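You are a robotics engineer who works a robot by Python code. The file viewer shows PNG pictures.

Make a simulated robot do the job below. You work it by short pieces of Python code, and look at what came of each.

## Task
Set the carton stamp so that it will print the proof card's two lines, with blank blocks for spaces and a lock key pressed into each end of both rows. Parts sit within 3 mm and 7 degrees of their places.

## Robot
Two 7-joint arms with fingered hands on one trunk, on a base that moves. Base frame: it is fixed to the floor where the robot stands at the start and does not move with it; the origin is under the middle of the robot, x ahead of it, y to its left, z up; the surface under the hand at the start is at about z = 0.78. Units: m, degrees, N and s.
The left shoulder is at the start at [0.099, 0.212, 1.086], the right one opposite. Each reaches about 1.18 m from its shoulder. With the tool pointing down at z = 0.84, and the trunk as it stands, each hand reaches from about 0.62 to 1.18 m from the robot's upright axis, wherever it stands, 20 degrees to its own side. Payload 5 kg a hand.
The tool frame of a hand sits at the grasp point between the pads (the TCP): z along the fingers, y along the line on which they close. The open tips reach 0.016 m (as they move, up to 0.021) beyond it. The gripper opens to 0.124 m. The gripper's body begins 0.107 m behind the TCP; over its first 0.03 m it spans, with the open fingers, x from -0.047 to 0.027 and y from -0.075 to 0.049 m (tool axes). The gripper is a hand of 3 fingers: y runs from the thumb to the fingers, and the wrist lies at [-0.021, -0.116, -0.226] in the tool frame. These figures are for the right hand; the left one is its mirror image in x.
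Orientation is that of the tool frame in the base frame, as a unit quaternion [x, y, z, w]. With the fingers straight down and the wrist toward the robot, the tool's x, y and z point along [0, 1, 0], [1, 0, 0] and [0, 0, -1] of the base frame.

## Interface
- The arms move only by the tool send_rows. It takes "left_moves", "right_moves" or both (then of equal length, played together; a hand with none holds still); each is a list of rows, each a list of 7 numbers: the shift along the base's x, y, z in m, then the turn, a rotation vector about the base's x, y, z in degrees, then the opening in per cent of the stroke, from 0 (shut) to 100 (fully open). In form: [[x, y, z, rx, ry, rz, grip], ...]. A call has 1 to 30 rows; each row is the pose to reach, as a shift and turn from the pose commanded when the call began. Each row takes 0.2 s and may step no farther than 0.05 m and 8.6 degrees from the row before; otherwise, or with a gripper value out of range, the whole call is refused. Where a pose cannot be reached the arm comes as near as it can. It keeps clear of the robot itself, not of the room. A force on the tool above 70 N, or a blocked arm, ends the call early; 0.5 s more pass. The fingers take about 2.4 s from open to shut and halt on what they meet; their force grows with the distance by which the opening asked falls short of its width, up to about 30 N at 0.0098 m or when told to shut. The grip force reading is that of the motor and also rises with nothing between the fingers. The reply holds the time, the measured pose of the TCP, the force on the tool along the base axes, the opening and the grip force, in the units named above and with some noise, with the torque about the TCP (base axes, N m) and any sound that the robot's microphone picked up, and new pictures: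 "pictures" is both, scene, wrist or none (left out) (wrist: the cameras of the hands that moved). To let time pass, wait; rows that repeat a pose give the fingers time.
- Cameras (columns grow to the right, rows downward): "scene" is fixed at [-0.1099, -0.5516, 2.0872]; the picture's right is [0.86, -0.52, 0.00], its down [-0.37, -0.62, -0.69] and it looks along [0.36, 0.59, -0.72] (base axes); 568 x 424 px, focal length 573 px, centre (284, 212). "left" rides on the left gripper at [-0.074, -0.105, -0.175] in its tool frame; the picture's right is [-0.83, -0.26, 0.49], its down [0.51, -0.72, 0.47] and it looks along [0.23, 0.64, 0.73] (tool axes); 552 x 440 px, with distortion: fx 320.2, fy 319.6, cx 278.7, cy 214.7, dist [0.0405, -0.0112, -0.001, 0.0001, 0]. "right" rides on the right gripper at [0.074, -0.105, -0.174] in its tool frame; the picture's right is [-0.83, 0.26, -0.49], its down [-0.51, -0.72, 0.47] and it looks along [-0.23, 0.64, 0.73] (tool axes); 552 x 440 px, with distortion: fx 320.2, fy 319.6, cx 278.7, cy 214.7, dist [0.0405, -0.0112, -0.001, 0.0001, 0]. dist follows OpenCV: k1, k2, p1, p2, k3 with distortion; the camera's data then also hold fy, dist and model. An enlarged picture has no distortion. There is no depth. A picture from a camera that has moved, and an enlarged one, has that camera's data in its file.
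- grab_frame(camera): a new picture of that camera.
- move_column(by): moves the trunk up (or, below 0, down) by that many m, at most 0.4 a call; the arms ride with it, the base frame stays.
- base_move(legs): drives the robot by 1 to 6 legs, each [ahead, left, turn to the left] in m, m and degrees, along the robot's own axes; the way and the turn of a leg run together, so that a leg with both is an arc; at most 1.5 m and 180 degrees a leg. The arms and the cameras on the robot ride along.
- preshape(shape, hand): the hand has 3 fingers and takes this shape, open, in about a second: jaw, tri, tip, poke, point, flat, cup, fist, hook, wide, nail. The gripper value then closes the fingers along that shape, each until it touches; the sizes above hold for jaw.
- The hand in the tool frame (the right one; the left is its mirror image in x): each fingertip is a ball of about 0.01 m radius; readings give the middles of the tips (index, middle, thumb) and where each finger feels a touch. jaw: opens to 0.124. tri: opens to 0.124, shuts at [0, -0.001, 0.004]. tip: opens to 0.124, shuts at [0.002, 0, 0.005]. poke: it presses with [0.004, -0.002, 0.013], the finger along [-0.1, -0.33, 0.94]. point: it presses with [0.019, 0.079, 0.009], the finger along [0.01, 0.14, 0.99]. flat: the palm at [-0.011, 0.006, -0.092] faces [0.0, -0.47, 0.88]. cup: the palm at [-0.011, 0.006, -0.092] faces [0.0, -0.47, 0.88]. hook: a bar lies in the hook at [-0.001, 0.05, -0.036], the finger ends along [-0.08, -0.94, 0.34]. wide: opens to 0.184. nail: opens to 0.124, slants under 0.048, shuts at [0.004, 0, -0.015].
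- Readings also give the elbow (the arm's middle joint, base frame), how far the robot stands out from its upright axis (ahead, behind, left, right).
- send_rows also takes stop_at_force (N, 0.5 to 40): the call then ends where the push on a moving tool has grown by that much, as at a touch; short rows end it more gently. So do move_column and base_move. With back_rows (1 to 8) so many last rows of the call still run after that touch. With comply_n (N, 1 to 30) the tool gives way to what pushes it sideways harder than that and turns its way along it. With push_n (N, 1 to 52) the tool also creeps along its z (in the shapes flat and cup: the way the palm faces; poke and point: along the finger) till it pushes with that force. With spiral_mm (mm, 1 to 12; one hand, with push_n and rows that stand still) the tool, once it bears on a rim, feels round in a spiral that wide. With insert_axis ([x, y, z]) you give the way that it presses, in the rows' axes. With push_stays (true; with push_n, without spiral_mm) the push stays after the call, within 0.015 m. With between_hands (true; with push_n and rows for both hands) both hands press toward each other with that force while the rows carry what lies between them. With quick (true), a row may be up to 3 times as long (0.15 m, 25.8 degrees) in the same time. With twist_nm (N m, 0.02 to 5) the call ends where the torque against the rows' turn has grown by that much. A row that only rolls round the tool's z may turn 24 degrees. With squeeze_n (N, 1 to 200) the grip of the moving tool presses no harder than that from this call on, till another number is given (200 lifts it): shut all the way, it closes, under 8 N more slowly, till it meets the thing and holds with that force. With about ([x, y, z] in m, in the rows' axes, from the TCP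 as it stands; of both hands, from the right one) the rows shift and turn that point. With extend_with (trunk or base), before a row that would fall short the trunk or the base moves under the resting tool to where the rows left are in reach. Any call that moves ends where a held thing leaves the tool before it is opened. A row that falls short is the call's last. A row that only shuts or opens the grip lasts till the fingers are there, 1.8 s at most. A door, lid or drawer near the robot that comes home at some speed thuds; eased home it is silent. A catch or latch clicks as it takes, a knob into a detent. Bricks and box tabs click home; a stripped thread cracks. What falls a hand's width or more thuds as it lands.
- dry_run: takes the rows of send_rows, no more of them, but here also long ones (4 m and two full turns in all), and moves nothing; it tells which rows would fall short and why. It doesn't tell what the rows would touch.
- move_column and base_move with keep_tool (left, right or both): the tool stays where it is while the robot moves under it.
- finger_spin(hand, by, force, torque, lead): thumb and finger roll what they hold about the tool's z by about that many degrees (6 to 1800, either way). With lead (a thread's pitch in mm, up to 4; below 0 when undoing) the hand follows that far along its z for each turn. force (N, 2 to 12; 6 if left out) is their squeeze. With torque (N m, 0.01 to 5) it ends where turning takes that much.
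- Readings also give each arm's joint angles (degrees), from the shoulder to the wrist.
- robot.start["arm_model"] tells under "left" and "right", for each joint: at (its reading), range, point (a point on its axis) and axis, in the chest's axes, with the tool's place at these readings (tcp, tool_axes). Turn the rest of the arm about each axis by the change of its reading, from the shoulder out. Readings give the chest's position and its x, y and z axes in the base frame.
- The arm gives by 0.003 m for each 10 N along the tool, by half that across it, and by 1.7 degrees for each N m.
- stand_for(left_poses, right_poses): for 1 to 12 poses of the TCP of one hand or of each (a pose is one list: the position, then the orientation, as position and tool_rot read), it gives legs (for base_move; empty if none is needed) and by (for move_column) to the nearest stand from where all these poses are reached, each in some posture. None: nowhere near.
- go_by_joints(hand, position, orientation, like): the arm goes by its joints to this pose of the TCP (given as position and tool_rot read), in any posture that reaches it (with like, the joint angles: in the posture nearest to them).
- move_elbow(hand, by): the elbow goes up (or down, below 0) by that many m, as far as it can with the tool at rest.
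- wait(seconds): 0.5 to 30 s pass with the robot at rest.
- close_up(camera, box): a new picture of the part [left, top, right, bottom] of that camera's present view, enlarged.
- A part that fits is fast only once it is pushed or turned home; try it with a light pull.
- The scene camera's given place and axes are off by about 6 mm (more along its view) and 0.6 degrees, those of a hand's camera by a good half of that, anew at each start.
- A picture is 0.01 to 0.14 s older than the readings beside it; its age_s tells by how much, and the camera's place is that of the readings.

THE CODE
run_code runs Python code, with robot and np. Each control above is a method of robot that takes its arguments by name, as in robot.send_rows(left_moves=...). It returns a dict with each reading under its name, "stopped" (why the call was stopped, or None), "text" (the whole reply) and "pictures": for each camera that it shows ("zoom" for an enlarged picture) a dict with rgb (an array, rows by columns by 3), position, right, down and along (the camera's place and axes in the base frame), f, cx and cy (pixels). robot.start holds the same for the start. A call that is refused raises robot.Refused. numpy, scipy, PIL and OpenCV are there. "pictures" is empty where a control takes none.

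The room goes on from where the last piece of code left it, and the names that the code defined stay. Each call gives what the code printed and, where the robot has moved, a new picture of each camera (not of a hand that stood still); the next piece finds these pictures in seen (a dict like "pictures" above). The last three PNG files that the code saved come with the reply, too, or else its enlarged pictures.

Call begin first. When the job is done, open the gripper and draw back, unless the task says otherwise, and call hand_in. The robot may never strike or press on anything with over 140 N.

Request:
begin()

```text
The code runs in /workdir/runs/start0.
time_s: 0.0
left_position: [0.6144, 0.2108, 1.17]
left_tool_rot: [0.708, 0.707, 0.0, 0.0]
left_force: [0.2, -0.3, 0.5]
left_ft_torque: [0.03, 0.0, -0.02]
left_width: 0.1236
left_grasp_force: 0.1
left_shape: jaw
left_fingertips: [[-0.0089, 0.0708, 0.004], [0.0166, 0.0703, 0.0051], [0.0004, -0.0723, 0.0019]]
left_joint angles: [126.1, 50.3, -43.6, 122.6, 78.2, -115.2, 60.3]
left_elbow: [0.4244, 0.5597, 1.1096]
right_position: [0.6364, -0.2732, 1.1051]
right_tool_rot: [0.707, 0.707, 0.001, 0.0]
right_force: [0.1, 0.3, 0.9]
right_ft_torque: [0.0, 0.03, 0.0]
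right_width: 0.1236
right_grasp_force: 0.1
right_shape: jaw
right_fingertips: [[0.0092, 0.0707, 0.005], [-0.0162, 0.072, 0.005], [-0.0005, -0.0718, 0.003]]
right_joint angles: [110.2, 55.9, -33.7, 124.3, -108.4, 111.3, -129.1]
right_elbow: [0.3802, -0.5971, 1.0375]
trunk travel left (down, up): [-0.275, 0.288]
robot x, y, heading: [-0.0005, -0.0009, -0.1]
stands out: [0.732, 0.297, 0.657, 0.693]
chest position: [0.0826, -0.0003, 1.0988]
chest axes: [[0.8074, 0.0, -0.59], [0.0, 1.0, 0.0], [0.59, 0.0, 0.8074]]
at 0 s; pictures: scene, right, left
```

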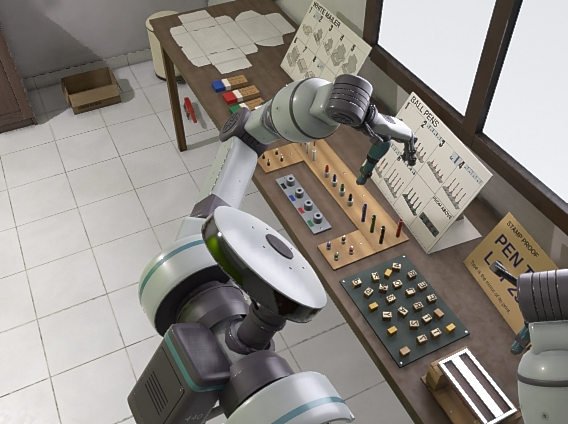

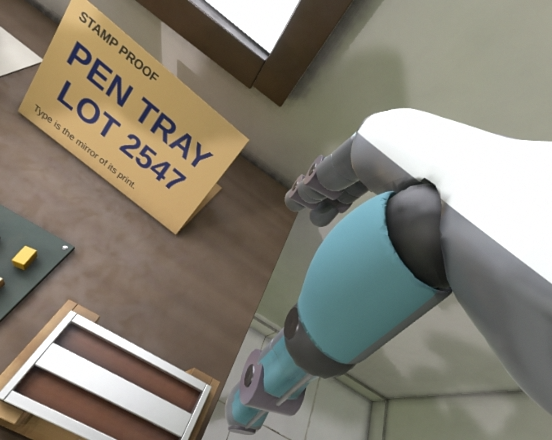

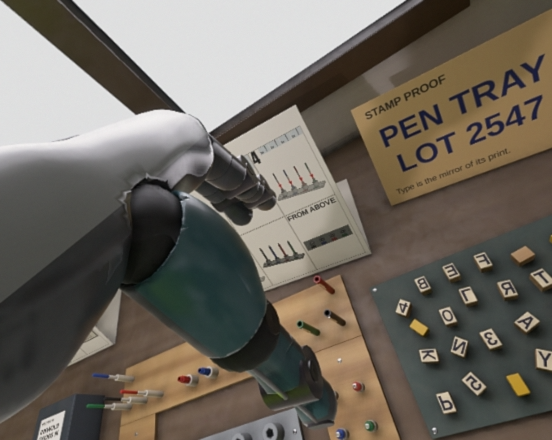

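```python
from PIL import Image
import os
print(robot.start.keys())
print(robot.start['arm_model'])
def save(p,name):
    Image.fromarray(p['rgb']).save(name)
r=robot.close_up(camera='scene',box=[330,245,480,375]); save(r['pictures']['zoom'],'a.png'); print(r['text']); print({k:v for k,v in r['pictures']['zoom'].items() if k!='rgb'})
r=robot.close_up(camera='scene',box=[410,330,530,424]); save(r['pictures']['zoom'],'b.png')
r=robot.close_up(camera='left',box=[360,230,552,440]); save(r['pictures']['zoom'],'c.png')
```

```text
dict_keys(['stopped', 'text', 'time_s', 'left_position', 'left_tool_rot', 'left_force', 'left_ft_torque', 'left_width', 'left_grasp_force', 'left_shape', 'left_fingertips', 'left_joint angles', 'left_elbow', 'right_position', 'right_tool_rot', 'right_force', 'right_ft_torque', 'right_width', 'right_grasp_force', 'right_shape', 'right_fingertips', 'right_joint angles', 'right_elbow', 'trunk travel left (down, up)', 'robot x, y, heading', 'stands out', 'chest position', 'chest axes', 'pictures', 'arm_model'])
{'left': {'at': [126.12, 50.27, -43.62, 122.59, 78.2, -115.17, 60.27], 'range': [[-66.0, 170.0], [-23.0, 147.0], [-147.0, 147.0], [2.0, 144.0], [-164.0, 164.0], [-115.0, 115.0], [-172.0, 172.0]], 'point': [[0.02, 0.1279, 0.0], [0.02, 0.2117, 0.0], [0.0941, 0.3221, 0.0541], [0.2671, 0.5638, 0.2125], [0.2436, 0.4675, 0.3194], [0.1606, 0.2315, 0.4856], [0.2132, 0.2315, 0.4696]], 'axis': [[0.0, -1.0, 0.0], [-0.5895, 0.0, 0.8078], [-0.5164, -0.769, -0.3768], [0.8564, -0.4628, -0.229], [0.2766, 0.7857, -0.5532], [-0.2517, -0.4964, -0.8308], [-0.957, -0.0001, 0.29]], 'slides': [False, False, False, False, False, False, False], 'tcp': [0.3871, 0.2102, 0.3718], 'tool_axes': [[-0.0002, 1.0, -0.0005], [0.8076, 0.0005, 0.5898], [0.5898, -0.0002, -0.8076]]},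 'right': {'at': [110.25, 55.91, -33.66, 124.25, -108.38, 111.32, -129.11], 'range': [[-66.0, 170.0], [-23.0, 147.0], [-147.0, 147.0], [2.0, 144.0], [-164.0, 164.0], [-115.0, 115.0], [-172.0, 172.0]], 'point': [[0.02, -0.128, 0.0], [0.02, -0.2117, 0.0], [0.0955, -0.3306, 0.0278], [0.2767, -0.5968, 0.1265], [0.27, -0.5129, 0.2456], [0.2165, -0.2958, 0.4461], [0.2692, -0.2958, 0.4302]], 'axis': [[0.0, -1.0, 0.0], [0.3461, 0.0, -0.9382], [0.5259, -0.8282, 0.194], [-0.8385, -0.4665, 0.2815], [-0.1781, 0.7229, 0.6676], [-0.2242, 0.6308, -0.7429], [0.9573, -0.0002, -0.2891]], 'slides': [False, False, False, False, False, False, False], 'tcp': [0.4432, -0.2745, 0.3325], 'tool_axes': [[0.0002, 1.0, -0.0001], [0.807, -0.0001, 0.5906], [0.5906, -0.0002, -0.807]]}}
3.26 times; it has an f, cx and cy of its own
{'position': array([-0.1099, -0.5516,  2.0872]), 'right': array([ 0.8566, -0.5159,  0.    ]), 'down': array([-0.3728, -0.619 , -0.6913]), 'along': array([ 0.3566,  0.5922, -0.7226]), 'f': 1869.6, 'cx': -110.6, 'cy': -107.6, 'age_s': 0.08}
at 0 s; pictures: a.png, b.png, c.png
```

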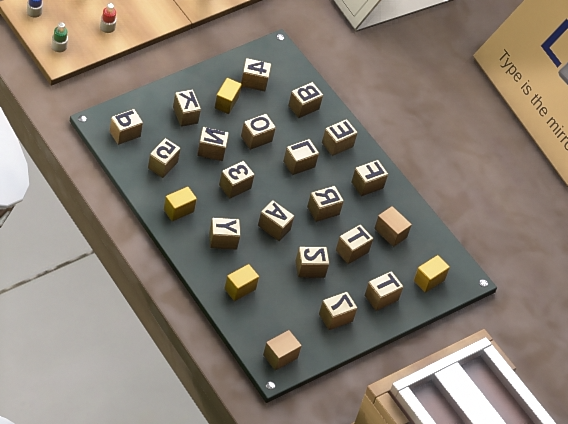

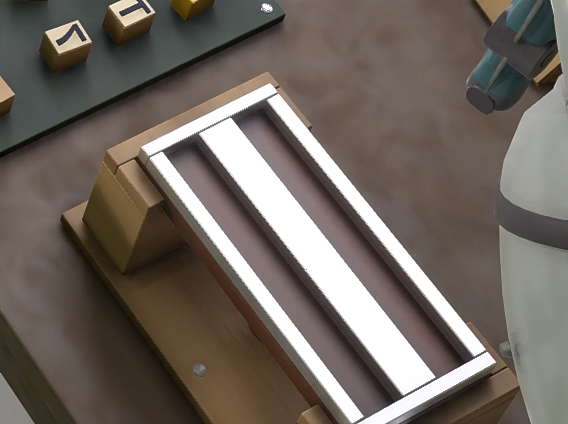

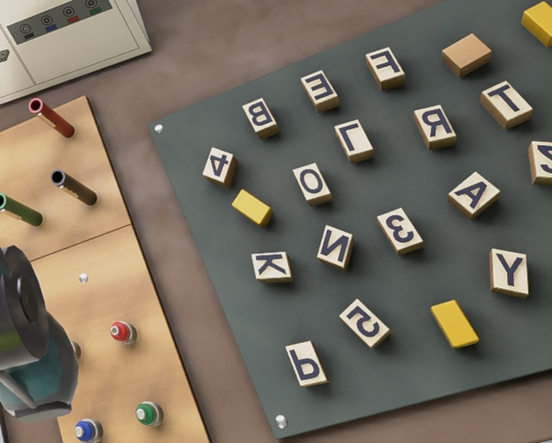

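```python
import cv2, json, time
from scipy.spatial.transform import Rotation as Rot
np.set_printoptions(precision=4,suppress=True,linewidth=160)
for k,p in robot.start['pictures'].items():
    print(k,{a:b for a,b in p.items() if a!='rgb'})
def camR(p):
    R=np.array([p['right'],p['down'],p['along']],float).T
    u,s,vt=np.linalg.svd(R); return u@vt
def camK(p):
    return np.array([[p['f'],0,p['cx']],[0,p.get('fy',p['f']),p['cy']],[0,0,1.]])
def camD(p):
    d=p.get('dist',None)
    return np.zeros(5) if d is None else np.array(d,float)
def proj(p,X):
    X=np.asarray(X,float).reshape(-1,3)
    Xc=(X-np.array(p['position']))@camR(p)
    x=Xc[:,0]/Xc[:,2]; y=Xc[:,1]/Xc[:,2]
    k1,k2,p1,p2,k3=camD(p); r2=x*x+y*y
    rad=1+k1*r2+k2*r2**2+k3*r2**3
    xd=x*rad+2*p1*x*y+p2*(r2+2*x*x); yd=y*rad+p1*(r2+2*y*y)+2*p2*x*y
    K=camK(p)
    return np.stack([K[0,0]*xd+K[0,2],K[1,1]*yd+K[1,2]],1)
def ray(p,uv):
    uv=np.asarray(uv,float).reshape(-1,1,2)
    n=cv2.undistortPoints(uv,camK(p),camD(p)).reshape(-1,2)
    d=np.c_[n,np.ones(len(n))]@camR(p).T
    return d/np.linalg.norm(d,axis=1,keepdims=True)
def onz(p,uv,z):
    d=ray(p,uv); o=np.array(p['position'])
    t=(z-o[2])/d[:,2]
    return o+d*t[:,None]
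def topview(p,x0,x1,y0,y1,z,res=0.0005,grid=0.02):
    # up = +x, left = +y
    xs=np.arange(x1,x0,-res); ys=np.arange(y1,y0,-res)
    XX,YY=np.meshgrid(xs,ys,indexing='ij')
    P=np.stack([XX,YY,np.full_like(XX,z)],-1).reshape(-1,3)
    uv=proj(p,P).reshape(len(xs),len(ys),2).astype(np.float32)
    im=cv2.remap(np.ascontiguousarray(p['rgb']),uv[...,0],uv[...,1],cv2.INTER_CUBIC)
    if grid:
        for x in np.arange(np.ceil(x0/grid)*grid,x1,grid):
            v=int(round((x1-x)/res)); cv2.line(im,(0,v),(8,v),(255,0,0),1); cv2.putText(im,'%.2f'%x,(10,v+4),0,0.35,(255,0,0),1)
        for y in np.arange(np.ceil(y0/grid)*grid,y1,grid):
            u=int(round((y1-y)/res)); cv2.line(im,(u,0),(u,8),(255,0,0),1); cv2.putText(im,'%.2f'%y,(u-16,20),0,0.35,(255,0,0),1)
    return im
def sv(im,name): Image.fromarray(im).save(name)
S=robot.start['pictures']
sv(topview(S['scene'],0.45,1.05,-0.55,0.3,0.78,0.001,0.05),'a.png')
sv(topview(S['left'],0.45,1.05,-0.55,0.3,0.78,0.001,0.05),'b.png')
sv(topview(S['right'],0.45,1.05,-0.55,0.3,0.78,0.001,0.05),'c.png')
```

```text
scene {'position': array([-0.1099, -0.5516,  2.0872]), 'right': array([ 0.8566, -0.5159,  0.    ]), 'down': array([-0.3728, -0.619 , -0.6913]), 'along': array([ 0.3566,  0.5922, -0.7226]), 'f': 573.2, 'cx': 284.0, 'cy': 212.0, 'age_s': 0.08}
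right {'position': array([ 0.5316, -0.2013,  1.2786]), 'right': array([ 0.2615, -0.8293,  0.4938]), 'down': array([-0.7212, -0.5078, -0.4711]), 'along': array([ 0.6415, -0.233 , -0.7309]), 'f': 320.2, 'cx': 278.7, 'cy': 214.7, 'fy': 319.6, 'dist': array([ 0.0405, -0.0112, -0.001 ,  0.0001,  0.    ]), 'model': 'radial', 'age_s': 0.027}
left {'position': array([0.5094, 0.1356, 1.3447]), 'right': array([-0.2624, -0.8296, -0.4928]), 'down': array([-0.7218,  0.5077, -0.4703]), 'along': array([ 0.6403,  0.2324, -0.7321]), 'f': 320.2, 'cx': 278.7, 'cy': 214.7, 'fy': 319.6, 'dist': array([ 0.0405, -0.0112, -0.001 ,  0.0001,  0.    ]), 'model': 'radial', 'age_s': 0.025}
at 0 s; pictures: a.png, b.png, c.png
```

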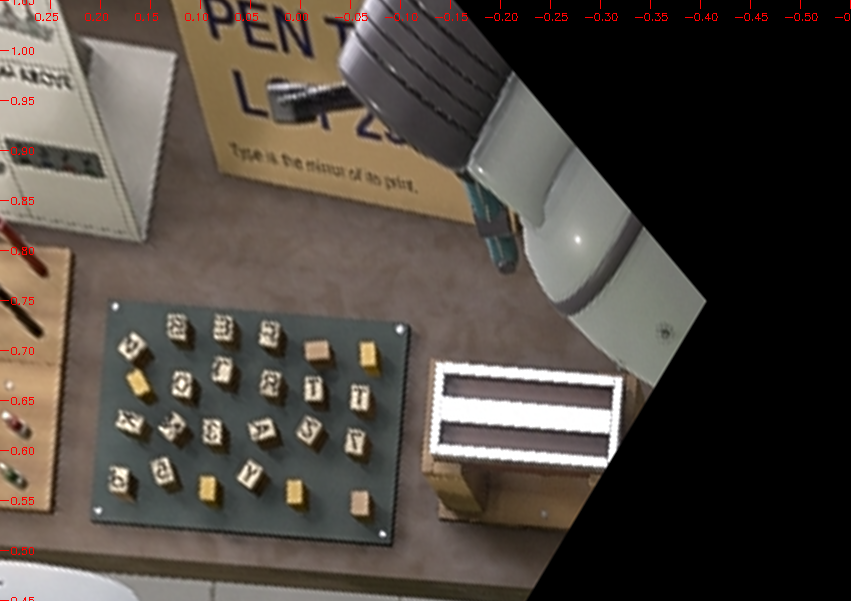

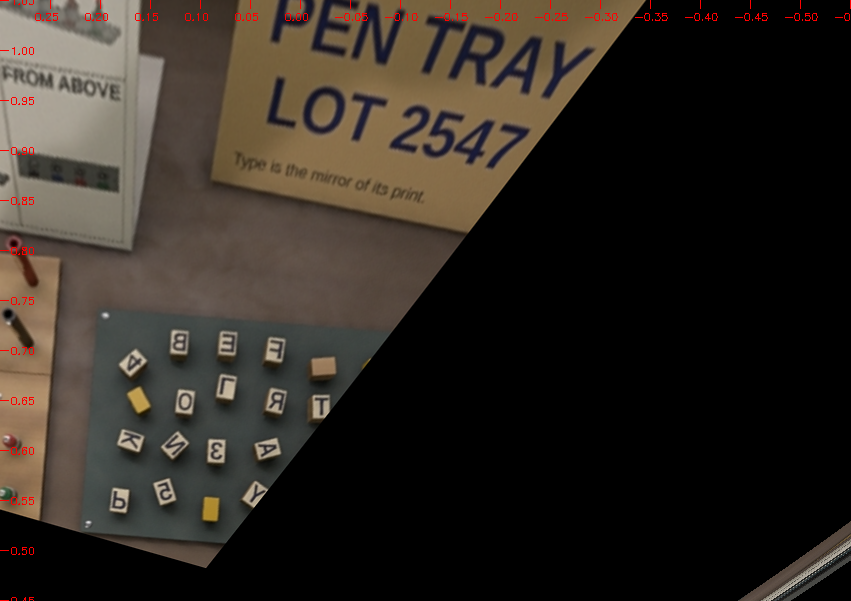

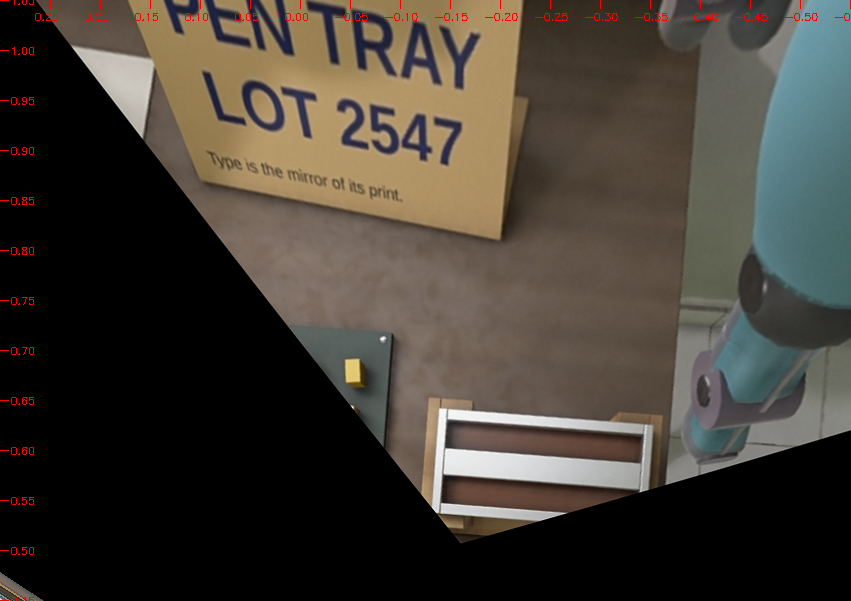

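```python
def tri(obs):
    A=np.zeros((3,3)); b=np.zeros(3)
    for p,uv in obs:
        d=ray(p,uv)[0]; o=np.array(p['position']); M=np.eye(3)-np.outer(d,d); A+=M; b+=M@o
    X=np.linalg.solve(A,b)
    return X,[np.round(proj(p,X)[0]-np.array(uv),1) for p,uv in obs]
print(tri([(S['scene'],(468,347.5)),(S['right'],(73,311))]))
print(tri([(S['scene'],(517.5,410)),(S['right'],(211,386))]))
print(tri([(S['scene'],(457.5,320)),(S['right'],(65,247))]))
print(tri([(S['scene'],(404,255)),(S['left'],(376,291))]))
AM=robot.start['arm_model']
def fk(hand,q):
    m=AM[hand]; R=np.eye(3); t=np.zeros(3); pts=[];axs=[]
    for i in range(7):
        a=np.array(m['axis'][i]); a=a/np.linalg.norm(a); p=np.array(m['point'][i])
        pts.append(R@p+t); axs.append(R@a)
        Ri=Rot.from_rotvec(a*np.radians(q[i]-m['at'][i])).as_matrix()
        t=R@(p-Ri@p)+t; R=R@Ri
    return R@np.array(m['tcp'])+t, R@np.array(m['tool_axes']).T, np.array(pts), np.array(axs)
CP=np.array(robot.start['chest position']); CA=np.array(robot.start['chest axes'])
for h in ['left','right']:
    p,R,pts,_=fk(h,AM[h]['at'])
    print(CP+CA.T@p, CP+CA@p); print(CA.T@R); print(CP+pts@CA)
```

```text
(array([ 0.6229, -0.1631,  0.8857]), [array([-3.8, -1.9]), array([10.9, -0.3])])
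(array([ 0.6161, -0.333 ,  0.8644]), [array([-4., -0.]), array([ 6.6, -4. ])])
(array([ 0.6827, -0.0947,  0.8523]), [array([2.3, 1.2]), array([-6.3, -0.5])])
(array([0.7389, 0.19  , 0.78  ]), [array([-2.9,  0.6]), array([-0.2, -4.9])])
[0.6145 0.2099 1.1706] [0.1758 0.2099 1.6274]
[[-0.0005  1.     -0.0003]
 [ 1.      0.0005 -0.0002]
 [-0.0003 -0.0003 -1.    ]]
[[0.0987 0.1276 1.087 ]
 [0.0987 0.2114 1.087 ]
 [0.1905 0.3218 1.087 ]
 [0.4236 0.5635 1.1128]
 [0.4677 0.4672 1.213 ]
 [0.4988 0.2312 1.3961]
 [0.5318 0.2312 1.3522]]
[ 0.6366 -0.2748  1.1058] [ 0.2443 -0.2748  1.6287]
[[ 0.0001  1.      0.0007]
 [ 1.     -0.0001 -0.0002]
 [-0.0002  0.0007 -1.    ]]
[[ 0.0987 -0.1283  1.087 ]
 [ 0.0987 -0.212   1.087 ]
 [ 0.1761 -0.3309  1.0649]
 [ 0.3806 -0.5971  1.0377]
 [ 0.4455 -0.5132  1.1378]
 [ 0.5206 -0.2961  1.3312]
 [ 0.5538 -0.2961  1.2873]]
at 0 s; pictures: none, as the robot has not moved
```

```python
R0=np.array([[0,1,0],[1,0,0],[0,0,-1.]]).T
def Ryaw(yaw,pitch=0,roll=0):
    # pitch: about base y before yaw ; roll about base x
    return Rot.from_euler('z',yaw,degrees=True).as_matrix()@Rot.from_euler('y',pitch,degrees=True).as_matrix()@Rot.from_euler('x',roll,degrees=True).as_matrix()@R0
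rng=np.random.default_rng(0)
def ik(hand,p,R,cp,ca,q0=None,tries=6,margin=3):
    lim=np.array(AM[hand]['range']); lo=lim[:,0]+margin; hi=lim[:,1]-margin
    pt=ca@(np.array(p)-cp); Rt=ca@R
    for k in range(tries):
        q=np.array(q0,float) if (k==0 and q0 is not None) else rng.uniform(lo,hi)
        q=np.clip(q,lo,hi)
        for it in range(60):
            pp,RR,pts,axs=fk(hand,q)
            e=np.r_[pt-pp,0.3*Rot.from_matrix(Rt@RR.T).as_rotvec()]
            if np.linalg.norm(e)<5e-4: return q
            J=np.r_[np.cross(axs,pp-pts).T,0.3*axs.T]
            for _ in range(2):
                dq=J.T@np.linalg.solve(J@J.T+1e-3*np.eye(6),e)
                bad=((q<=lo)&(dq<0))|((q>=hi)&(dq>0))
                if not bad.any(): break
                J[:,bad]=0
            dq=np.degrees(dq); dq*=min(1,25/np.abs(dq).max())
            q=np.clip(q+dq,lo,hi)
    return None
t=time.time()
for x in [0.65,0.75,0.85]:
  for y in [-0.45,-0.25,-0.05,0.1]:
    s='';q=AM['right']['at']
    for yaw in range(-180,180,20):
        r=ik('right',[x,y,0.80],Ryaw(yaw),CP,CA,q,tries=4)
        if r is not None:q=r
        s+='#' if r is not None else '.'
        if yaw==0: s=s[:-1]+('0' if r is not None else 'o')
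    print(x,y,s)
print(time.time()-t)
```

```text
0.65 -0.45 #########0########
0.65 -0.25 #########0########
0.65 -0.05 #########0###.####
0.65 0.1 #########0########
0.75 -0.45 #########0########
0.75 -0.25 #########0#.######
0.75 -0.05 #########0########
0.75 0.1 #########0########
0.85 -0.45 #########0########
0.85 -0.25 #########0########
0.85 -0.05 #########0########
0.85 0.1 ...######0##..####
2.991485834121704
at 0 s; pictures: none, as the robot has not moved
```

```python
r=robot.base_move(legs=[[-0.2,0.1,0]])
print(r['text'])
```

```text
time_s: 2.1
left_position: [0.4161, 0.3087, 1.171]
left_tool_rot: [0.708, 0.706, 0.0, 0.0]
left_force: [0.5, 0.9, -0.3]
left_ft_torque: [-0.04, -0.01, 0.02]
left_width: 0.1236
left_grasp_force: 0.1
left_shape: jaw
left_fingertips: [[-0.0089, 0.0708, 0.004], [0.0166, 0.0703, 0.0051], [0.0004, -0.0723, 0.0019]]
left_joint angles: [126.1, 50.3, -43.6, 122.6, 78.2, -115.2, 60.3]
left_elbow: [0.2267, 0.6639, 1.1124]
right_position: [0.4366, -0.1761, 1.1052]
right_tool_rot: [0.707, 0.707, 0.001, 0.0]
right_force: [-0.7, -0.4, 0.1]
right_ft_torque: [-0.04, 0.01, 0.0]
right_width: 0.1237
right_grasp_force: 0.1
right_shape: jaw
right_fingertips: [[0.0092, 0.0707, 0.005], [-0.0162, 0.072, 0.005], [-0.0005, -0.0718, 0.003]]
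right_joint angles: [110.3, 55.9, -33.7, 124.3, -108.4, 111.3, -129.1]
right_elbow: [0.1784, -0.4986, 1.0392]
trunk travel left (down, up): [-0.275, 0.288]
robot x, y, heading: [-0.1971, 0.0999, -0.2]
stands out: [0.732, 0.298, 0.658, 0.692]
chest position: [-0.1162, 0.1005, 1.0977]
chest axes: [[0.8079, -0.0018, -0.5894], [0.002, 1.0, -0.0003], [0.5894, -0.0009, 0.8079]]
at 2 s; pictures: scene, right, left
```

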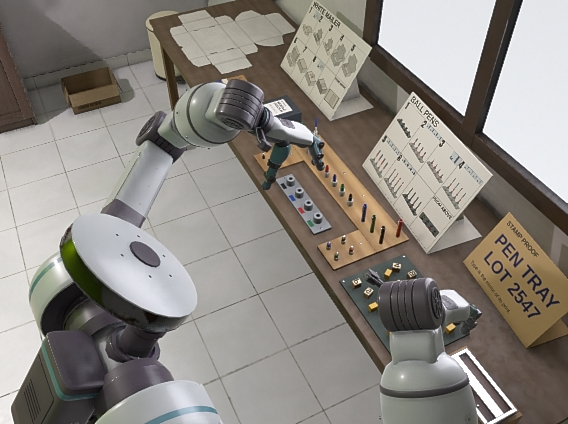

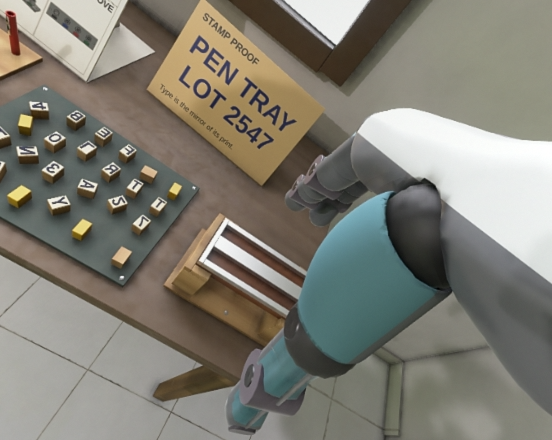

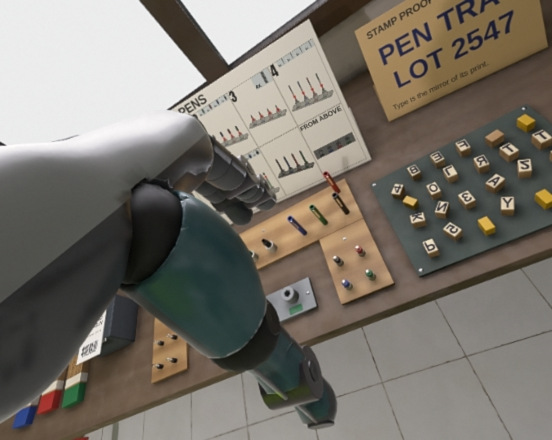

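```python
ST={'last':r}
GR={'left':100.,'right':100.}
def upd(r):
    ST['last']=r; return r
def pose(h,r=None):
    r=r or ST['last']
    return np.array(r[h+'_position'],float), Rot.from_quat(r[h+'_tool_rot']).as_matrix()
def brief(r,h='right'):
    p,R=pose(h,r)
    print(h,'t',r['time_s'],'pos',p,'F',r[h+'_force'],'w',r[h+'_width'],'gf',r[h+'_grasp_force'],'stop',r['stopped'])
    for k in r:
        if k not in robot.start and k not in ('text',): print('   ',k,r[k])
def mkrows(p0,R0_,p1,R1,g,step=0.03,dstep=7,n=None,smooth=True):
    dp=np.array(p1)-p0; rv=Rot.from_matrix(R1@R0_.T).as_rotvec(degrees=True)
    n=n or int(max(1,np.ceil(np.linalg.norm(dp)/step),np.ceil(np.linalg.norm(rv)/dstep)))
    return [list(dp*(i/n))+list(rv*(i/n))+[float(g)] for i in range(1,n+1)]
def move(h,p=None,R=None,g=None,step=0.03,dstep=7,hold=0,pics='none',**kw):
    if g is not None: GR[h]=g
    while True:
        p0,R0_=pose(h)
        p1=p0 if p is None else np.array(p,float); R1=R0_ if R is None else R
        rows=mkrows(p0,R0_,p1,R1,GR[h],step,dstep)
        last=len(rows)+hold<=30
        rows=rows+[rows[-1]]*hold if last else rows[:24]
        if pics!='none' and last: kw['pictures']=pics
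        r=upd(robot.send_rows(**{h+'_moves':[[float(v) for v in x] for x in rows]},**kw))
        if last or r['stopped']: return r
def rel(h,d=(0,0,0),rv=(0,0,0),g=None,n=None,step=0.03,hold=0,**kw):
    if g is not None: GR[h]=g
    d=np.array(d,float); rv=np.array(rv,float)
    n=n or int(max(1,np.ceil(np.linalg.norm(d)/step),np.ceil(np.linalg.norm(rv)/7)))
    rows=[[float(v) for v in list(d*i/n)+list(rv*i/n)+[GR[h]]] for i in range(1,n+1)]
    rows+=[rows[-1]]*hold
    return upd(robot.send_rows(**{h+'_moves':rows},**kw))
def dry(h,p,R):
    p0,R0_=pose(h)
    rows=mkrows(p0,R0_,p,R,GR[h],0.05,10)
    return robot.dry_run(**{h+'_moves':[[float(v) for v in x] for x in rows]})
def grab(c):
    return robot.grab_frame(camera=c)['pictures'][c]
def zoom(c,box):
    return robot.close_up(camera=c,box=[int(v) for v in box])['pictures']['zoom']
r=upd(robot.preshape(shape='tip',hand='right')); print(r['text'])
for g in [60,30,22,15,0]:
    r=rel('right',g=g,hold=1); print(g,r['right_width'],r['right_fingertips'],r['right_grasp_force'])
    if g==22: save(grab('right'),'a.png'); save(grab('scene'),'b.png')
print(dry('right',[0.6,-0.2,0.98],R0)['text'])
```

```text
time_s: 3.0
left_position: [0.4156, 0.3091, 1.1708]
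left_tool_rot: [0.708, 0.706, 0.0, 0.0]
left_force: [-0.6, 0.3, -0.4]
left_ft_torque: [-0.01, 0.01, 0.01]
left_width: 0.1236
left_grasp_force: 0.1
left_shape: jaw
left_fingertips: [[-0.0089, 0.0708, 0.004], [0.0166, 0.0703, 0.0051], [0.0004, -0.0723, 0.0019]]
left_joint angles: [126.1, 50.3, -43.6, 122.6, 78.2, -115.2, 60.3]
left_elbow: [0.2267, 0.6639, 1.1124]
right_position: [0.4385, -0.1754, 1.1057]
right_tool_rot: [0.707, 0.707, 0.001, 0.0]
right_force: [-0.3, -0.8, 0.2]
right_ft_torque: [0.01, 0.02, 0.02]
right_width: 0.1166
right_grasp_force: 0.0
right_shape: tip
right_fingertips: [[-0.0001, 0.0708, 0.0033], [-0.0136, -0.0037, -0.0536], [-0.0005, -0.0718, 0.003]]
right_joint angles: [110.3, 55.9, -33.7, 124.3, -108.4, 111.3, -129.1]
right_elbow: [0.1784, -0.4986, 1.0392]
trunk travel left (down, up): [-0.275, 0.288]
robot x, y, heading: [-0.1973, 0.1, -0.2]
stands out: [0.72, 0.297, 0.657, 0.693]
chest position: [-0.1161, 0.1004, 1.0982]
chest axes: [[0.8074, -0.0017, -0.59], [0.0022, 1.0, 0.0], [0.59, -0.0013, 0.8074]]
60 0.0745 [[-0.0001, 0.0469, 0.0052], [-0.0133, -0.0036, -0.0569], [-0.0005, -0.0481, 0.0034]] 0.1
30 0.0372 [[0.0001, 0.0273, 0.0049], [-0.013, -0.0043, -0.0554], [0.0, -0.0289, 0.003]] 0.0
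22 0.0263 [[0.0023, 0.0221, 0.0046], [-0.013, -0.0041, -0.0569], [-0.0005, -0.0235, 0.0033]] 0.0
15 0.0174 [[0.0009, 0.0192, 0.0053], [-0.0129, -0.0043, -0.0551], [0.0003, -0.0197, 0.005]] 0.0
0 0.0 [[0.0033, 0.0067, 0.0053], [-0.0127, -0.005, -0.0633], [-0.0014, -0.0052, 0.0019]] 30.0
every row is in reach
right fingertips at the last pose, as now bent (base frame): [[0.605, -0.196, 0.975], [0.594, -0.213, 1.043], [0.594, -0.202, 0.978]]
at 10 s; pictures: scene, right, a.png, b.png
```

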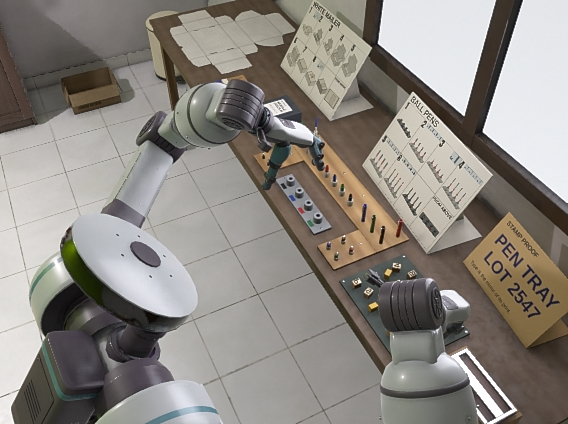

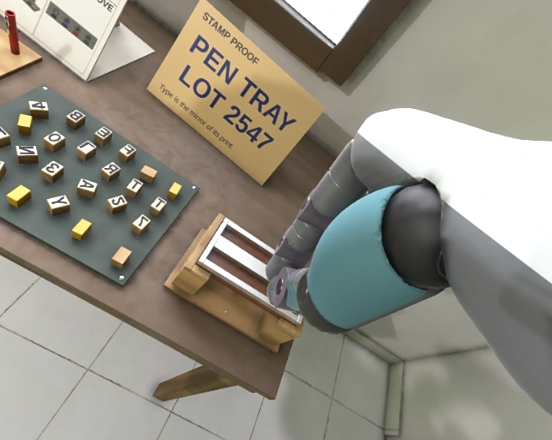

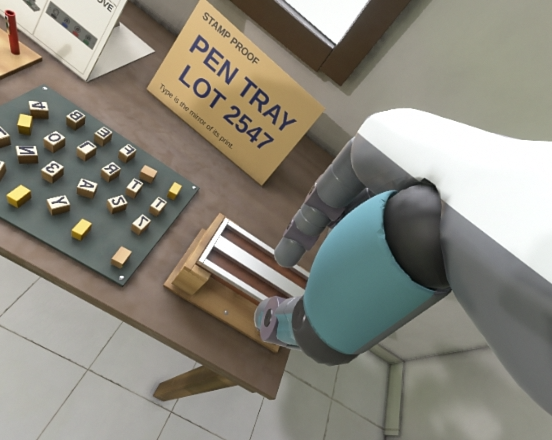

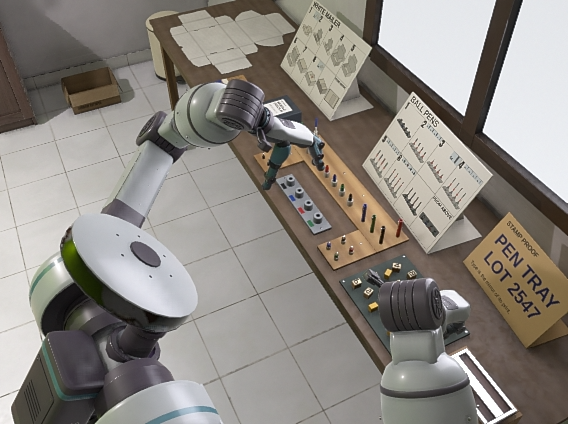

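```python
rel('right',g=30)
CAMT={'right':np.array([0.074,-0.105,-0.174]),'left':np.array([-0.074,-0.105,-0.175])}
def zoom_at(c,X,half,p=None):
    p=p or grab(c)
    uv=proj(p,X)[0]
    w,hh=p['rgb'].shape[1],p['rgb'].shape[0]
    hx=half; hy=half*hh/w
    u=np.clip(uv[0],hx,w-hx); v=np.clip(uv[1],hy,hh-hy)
    z=zoom(c,[round(u-hx),round(v-hy),round(u+hx),round(v+hy)])
    z['tool']=pose(c) if c in ('left','right') else None
    return z
R=Ryaw(0,20)
tp=np.array([0.58,-0.23,1.16])-R@CAMT['right']; print(tp)
print(dry('right',tp,R)['text'])
r=move('right',tp,R,hold=2); print(r['text'])
V={}
V['s1']=grab('right'); 
V['s1z']=zoom_at('right',[0.58,-0.24,0.87],140); save(V['s1z'],'a.png')
```

```text
[ 0.6192 -0.304   0.9606]
every row is in reach
right fingertips at the last pose, as now bent (base frame): [[0.643, -0.304, 0.946], [0.634, -0.317, 1.015], [0.589, -0.304, 0.967]]
time_s: 14.2
left_position: [0.4156, 0.309, 1.1707]
left_tool_rot: [0.708, 0.706, 0.0, 0.0]
left_force: [-0.1, -0.4, -0.4]
left_mean force: [-0.29, -0.14, -0.12]
left_ft_torque: [0.0, 0.0, 0.02]
left_width: 0.1236
left_grasp_force: 0.1
left_shape: jaw
left_fingertips: [[-0.0089, 0.0708, 0.004], [0.0166, 0.0703, 0.0051], [0.0004, -0.0723, 0.0019]]
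left_joint angles: [126.1, 50.3, -43.6, 122.6, 78.2, -115.2, 60.3]
left_elbow: [0.2267, 0.6639, 1.1124]
right_position: [0.6189, -0.3046, 0.9585]
right_tool_rot: [0.697, 0.696, -0.124, -0.121]
right_force: [-0.2, -0.1, 0.0]
right_mean force: [0.54, -0.48, -0.28]
right_ft_torque: [-0.01, -0.01, -0.01]
right_width: 0.0366
right_grasp_force: 0.1
right_shape: tip
right_fingertips: [[0.0008, 0.0284, 0.0053], [-0.0135, -0.0033, -0.0569], [-0.0004, -0.0305, 0.0046]]
right_joint angles: [111.0, 51.7, -50.6, 84.4, -111.0, 100.6, -156.2]
right_elbow: [0.2109, -0.4719, 1.0275]
right joints allow a turn about the tool's z of: [120.0, -10.0]
trunk travel left (down, up): [-0.275, 0.288]
robot x, y, heading: [-0.1974, 0.1, -0.2]
stands out: [0.906, 0.297, 0.657, 0.662]
chest position: [-0.1161, 0.1003, 1.0983]
chest axes: [[0.8074, -0.0017, -0.59], [0.0022, 1.0, 0.0001], [0.59, -0.0013, 0.8074]]
at 14 s; pictures: scene, right, a.png
```

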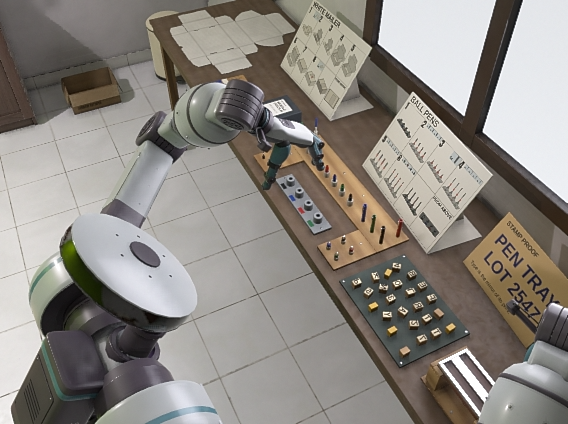

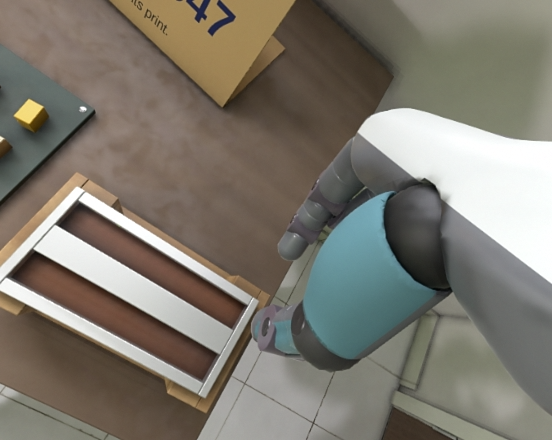

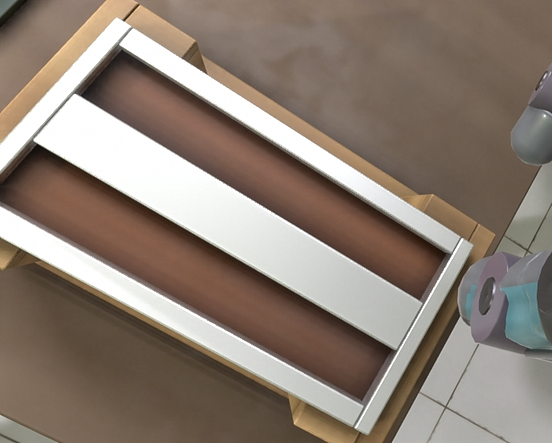

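```python
def look_pose(h,target,dist,yaw,pitch,roll=0,pix=None):
    R=Ryaw(yaw,pitch,roll)
    if h=='right':
        pix=pix or (150,215); rt=np.array([-0.83,0.26,-0.49]); dn=np.array([-0.51,-0.72,0.47]); al=np.array([-0.23,0.64,0.73])
    else:
        pix=pix or (405,215); rt=np.array([-0.83,-0.26,0.49]); dn=np.array([0.51,-0.72,0.47]); al=np.array([0.23,0.64,0.73])
    d=al+rt*(pix[0]-278.7)/320+dn*(pix[1]-214.7)/320; d/=np.linalg.norm(d)
    c=np.array(target)-dist*(R@d)
    return c-R@CAMT[h],R
cands=[([0.625,0.05,0.79],0.42,0,20,0),([0.625,0.05,0.79],0.42,-35,0,0),([0.625,0.05,0.79],0.42,35,0,0),([0.625,0.05,0.79],0.42,-70,10,0),([0.625,0.05,0.79],0.42,70,10,0),
([0.59,-0.23,0.87],0.33,0,0,0),([0.59,-0.23,0.87],0.33,-40,10,0),([0.59,-0.23,0.87],0.33,40,0,0),([0.59,-0.23,0.87],0.33,-80,10,0)]
for c in cands:
    p,R=look_pose('right',*c); d=dry('right',p,R); print(c,p,d['text'][:300].split('right fingertips')[0])
```

```text
([0.625, 0.05, 0.79], 0.42, 0, 20, 0) [ 0.5918 -0.0644  1.0023] every row is in reach

([0.625, 0.05, 0.79], 0.42, -35, 0, 0) [0.4744 0.0159 0.9782] every row is in reach

([0.625, 0.05, 0.79], 0.42, 35, 0, 0) [ 0.6056 -0.1032  0.9782] every row is in reach

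([0.625, 0.05, 0.79], 0.42, -70, 10, 0) [0.4938 0.0763 0.9933] every row is in reach

([0.625, 0.05, 0.79], 0.42, 70, 10, 0) [ 0.7087 -0.0545  0.9933] right hand would fall short: row 3, 4, 5, 6, 7, 8 (row 3: joint 7 at its end (1 is at the shoulder); short by 0.006 m and 2.0 degrees; another posture of the arm reaches the last pose; with extend_with the robot looks for a place from which the rows are in reach)

([0.59, -0.23, 0.87], 0.33, 0, 0, 0) [ 0.5309 -0.3357  0.9806] every row is in reach

([0.59, -0.23, 0.87], 0.33, -40, 10, 0) [ 0.4922 -0.2859  0.9891] every row is in reach

([0.59, -0.23, 0.87], 0.33, 40, 0, 0) [ 0.6127 -0.3489  0.9806] right hand would fall short: row 3, 4, 5 (row 3: joint 7 at its end (1 is at the shoulder); short by 0.008 m and 7.0 degrees; another posture of the arm reaches the last pose; with extend_with the robot looks for a place from which the rows are in reach)

([0.59, -0.23, 0.87], 0.33, -80, 10, 0) [ 0.4791 -0.21    0.9891] every row is in reach
at 14 s; pictures: scene
```

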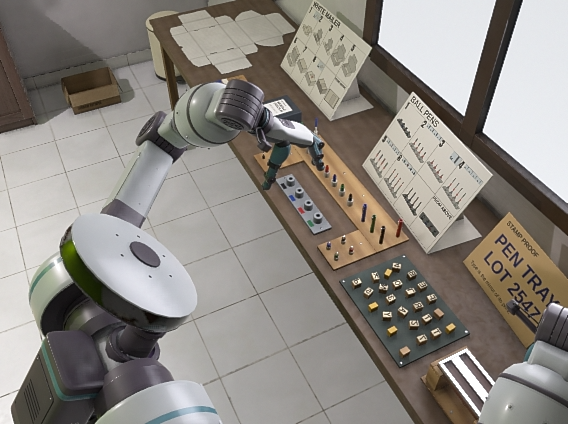

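```python
SCREW0=np.array([[0.735,0.195,0.784],[0.711,-0.083,0.784],[0.503,-0.066,0.784],[0.527,0.212,0.784]])
COR0=np.array([[0.632,-0.152,0.868],[0.617,-0.326,0.868],[0.530,-0.318,0.868],[0.545,-0.145,0.868]])
VIEWS=[]
def inview(p,X,m=12):
    uv=proj(p,X)[0]; zc=(np.array(X)-p['position'])@np.array(p['along'])
    return zc>0 and m<uv[0]<p['rgb'].shape[1]-m and m<uv[1]<p['rgb'].shape[0]-m
def take(h,extra=()):
    upd(robot.wait(seconds=0.5))
    p=grab(h); v={'hand':h,'full':p,'tool':pose(h),'z':{},'q':ST['last'][h+'_joint angles']}
    for i,X in enumerate(SCREW0):
        if inview(p,X): v['z']['s%d'%i]=zoom_at(h,X,55,p)
    for i,X in enumerate(COR0):
        if inview(p,X): v['z']['c%d'%i]=zoom_at(h,X,55,p)
    for n,X,half in extra:
        if inview(p,X): v['z'][n]=zoom_at(h,X,half,p)
    VIEWS.append(v); return v
def montage(ims,cols,scale=1.0):
    ims=[cv2.resize(np.ascontiguousarray(i),None,fx=scale,fy=scale,interpolation=cv2.INTER_AREA) if scale!=1 else i for i in ims]
    H=max(i.shape[0] for i in ims); W=max(i.shape[1] for i in ims)
    rows=(len(ims)+cols-1)//cols
    M=np.zeros((rows*H,cols*W,3),np.uint8)
    for k,i in enumerate(ims): M[(k//cols)*H:(k//cols)*H+i.shape[0],(k%cols)*W:(k%cols)*W+i.shape[1]]=i
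    return M
MATQ=[('m%d'%k,[x,y,0.8],95) for k,(x,y) in enumerate([(0.67,0.15),(0.66,0.06),(0.655,-0.03),(0.575,0.155),(0.57,0.065),(0.565,-0.025)])]
take('right')
seq=[cands[5],cands[6],cands[8],cands[3],cands[1],cands[0],cands[2]]
for c in seq:
    p,R=look_pose('right',*c)
    r=move('right',p,R,hold=1); brief(r); print(r['right_joint angles'])
    take('right',MATQ if c[0][2]<0.8 else ())
sv(montage([v['full']['rgb'] for v in VIEWS],3,0.8),'a.png')
```

```text
right t 16.2 pos [ 0.532  -0.3342  0.983 ] F [0.4, -0.2, 0.7] w 0.0366 gf 0.1 stop None
    right joints allow a turn about the tool's z of [320.0, -20.0]
[99.2, 72.3, -42.2, 110.7, -110.2, 81.8, -147.8]
right t 18.5 pos [ 0.4902 -0.2888  0.9878] F [1.4, 0.3, 0.4] w 0.0366 gf 0.0 stop None
    right joints allow a turn about the tool's z of [210.0, -60.0]
[110.9, 64.6, -52.1, 114.4, -114.7, 111.0, -103.0]
right t 20.9 pos [ 0.4787 -0.2077  0.989 ] F [-0.5, -0.8, 0.3] w 0.0366 gf 0.1 stop None
    right joints allow a turn about the tool's z of [230.0, -110.0]
[145.2, 56.0, -94.6, 113.5, -95.7, 115.2, -47.6]
right t 24.2 pos [0.4941 0.0763 0.9935] F [-0.3, -0.2, -0.9] w 0.0366 gf 0.0 stop None
    right joints allow a turn about the tool's z of [230.0, -120.0]
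[151.3, 24.5, -101.3, 104.2, -83.4, 106.9, -35.4]
right t 26.5 pos [0.4748 0.0161 0.9783] F [-0.4, -0.3, 0.1] w 0.0366 gf 0.1 stop None
    right joints allow a turn about the tool's z of [260.0, -90.0]
[152.7, 35.8, -104.0, 121.6, -103.5, 97.8, -63.3]
right t 28.8 pos [ 0.5912 -0.0651  1.0036] F [-0.1, 0.2, -0.2] w 0.0366 gf 0.0 stop None
    right joints allow a turn about the tool's z of [110.0, -40.0]
[146.4, 42.0, -98.9, 93.7, -87.8, 83.3, -128.9]
right t 30.8 pos [ 0.6053 -0.1038  0.9779] F [0.2, -0.1, -0.1] w 0.0366 gf 0.0 stop None
    right joints allow a turn about the tool's z of [320.0, 0.0]
[140.6, 54.7, -94.8, 101.4, -88.7, 59.0, -166.5]
at 31 s; pictures: scene, right, a.png
```

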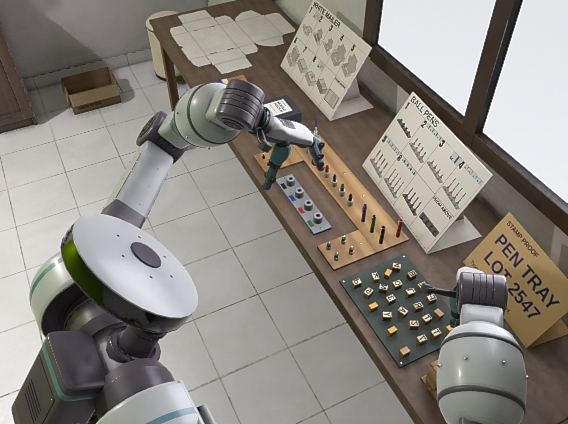

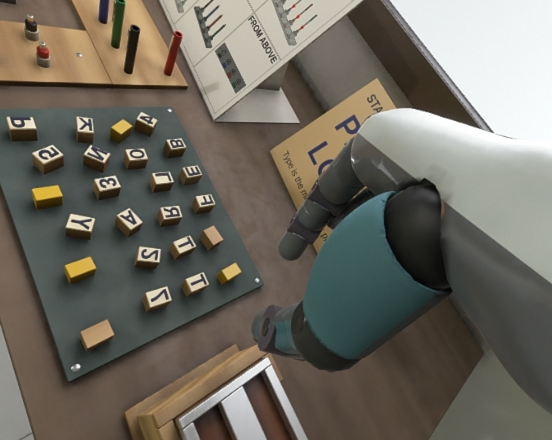

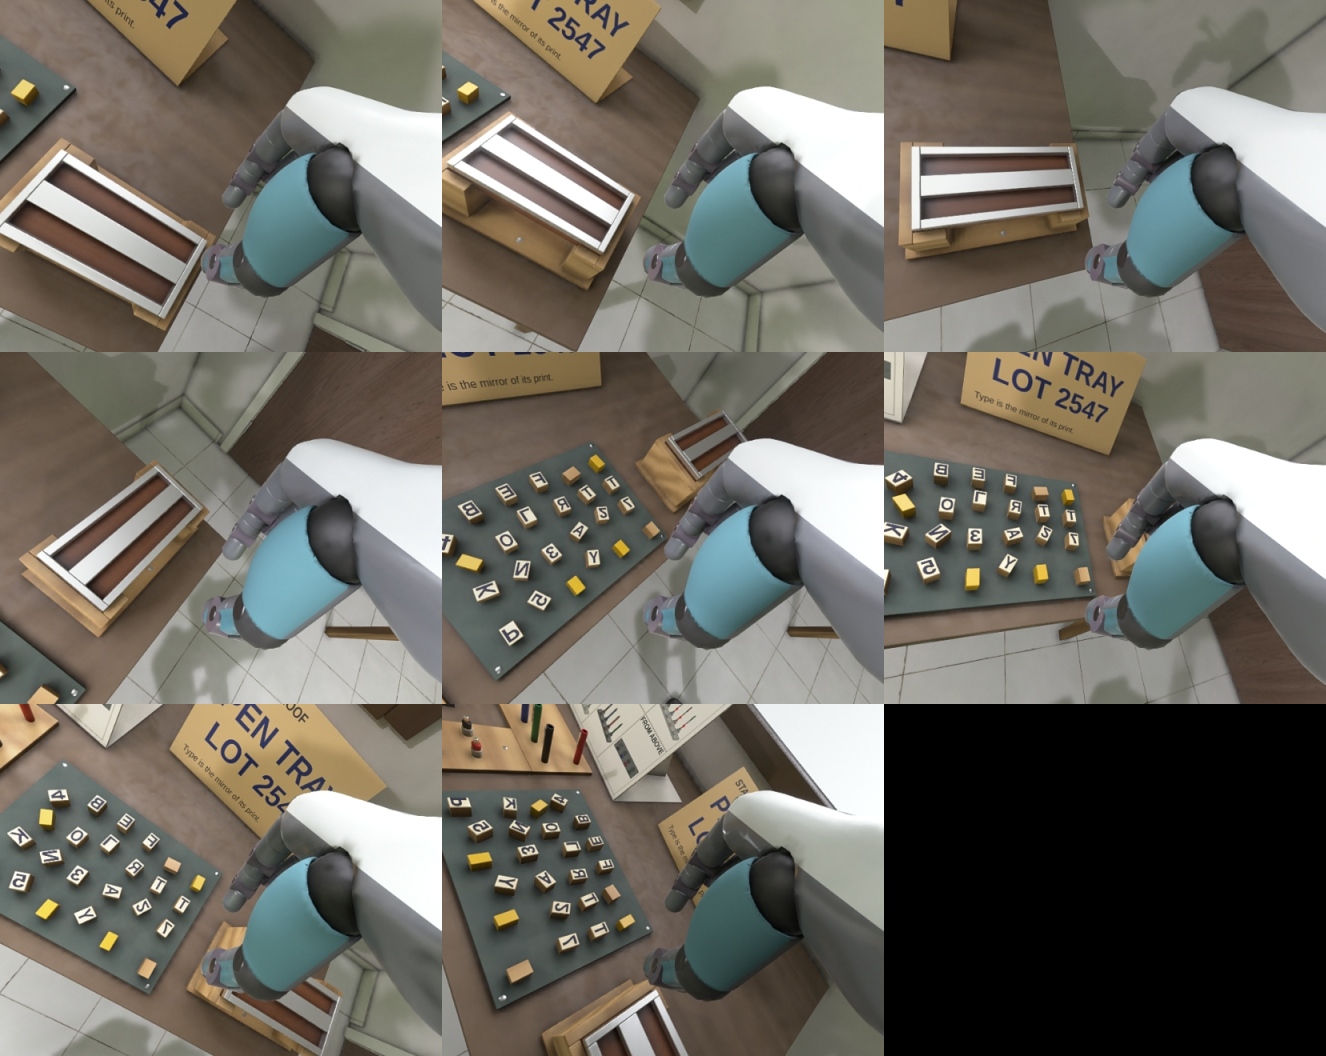

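```python
ims=[];
for k,v in enumerate(VIEWS):
    for n,z in v['z'].items():
        if n[0]=='s':
            im=z['rgb'].copy(); cv2.putText(im,'%d %s'%(k,n),(5,40),0,1.3,(255,0,0),3); ims.append(im)
print(len(ims)); sv(montage(ims,6,0.4),'a.png')
ims=[]
for k,v in enumerate(VIEWS):
    for n,z in v['z'].items():
        if n[0]=='c' and k<5:
            im=z['rgb'].copy(); cv2.putText(im,'%d %s'%(k,n),(5,40),0,1.3,(255,0,0),3); ims.append(im)
print(len(ims)); sv(montage(ims,4,0.6),'b.png')
v=VIEWS[6]
sv(montage([v['z']['m%d'%i]['rgb'] for i in range(6)],3),'c.png')
print({a:b for a,b in v['z']['m0'].items() if a!='rgb'}); print({a:b for a,b in v['full'].items() if a!='rgb'})
```

```text
15
19
{'position': array([0.5526, 0.0083, 1.2034]), 'right': array([ 0.4156, -0.829 ,  0.3741]), 'down': array([-0.8383, -0.5089, -0.1961]), 'along': array([ 0.353 , -0.2321, -0.9064]), 'f': 948.0, 'cx': 808.9, 'cy': 452.9, 'age_s': 0.021, 'tool': (array([ 0.5913, -0.0651,  1.0033]), array([[-0.0002,  0.9399, -0.3414],
       [ 1.    , -0.0002, -0.0014],
       [-0.0014, -0.3414, -0.9399]]))}
{'position': array([0.5526, 0.0083, 1.2034]), 'right': array([ 0.4156, -0.829 ,  0.3741]), 'down': array([-0.8383, -0.5089, -0.1961]), 'along': array([ 0.353 , -0.2321, -0.9064]), 'f': 320.2, 'cx': 278.7, 'cy': 214.7, 'fy': 319.6, 'dist': array([ 0.0405, -0.0112, -0.001 ,  0.0001,  0.    ]), 'model': 'radial', 'age_s': 0.021}
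at 31 s; pictures: a.png, b.png, c.png
```

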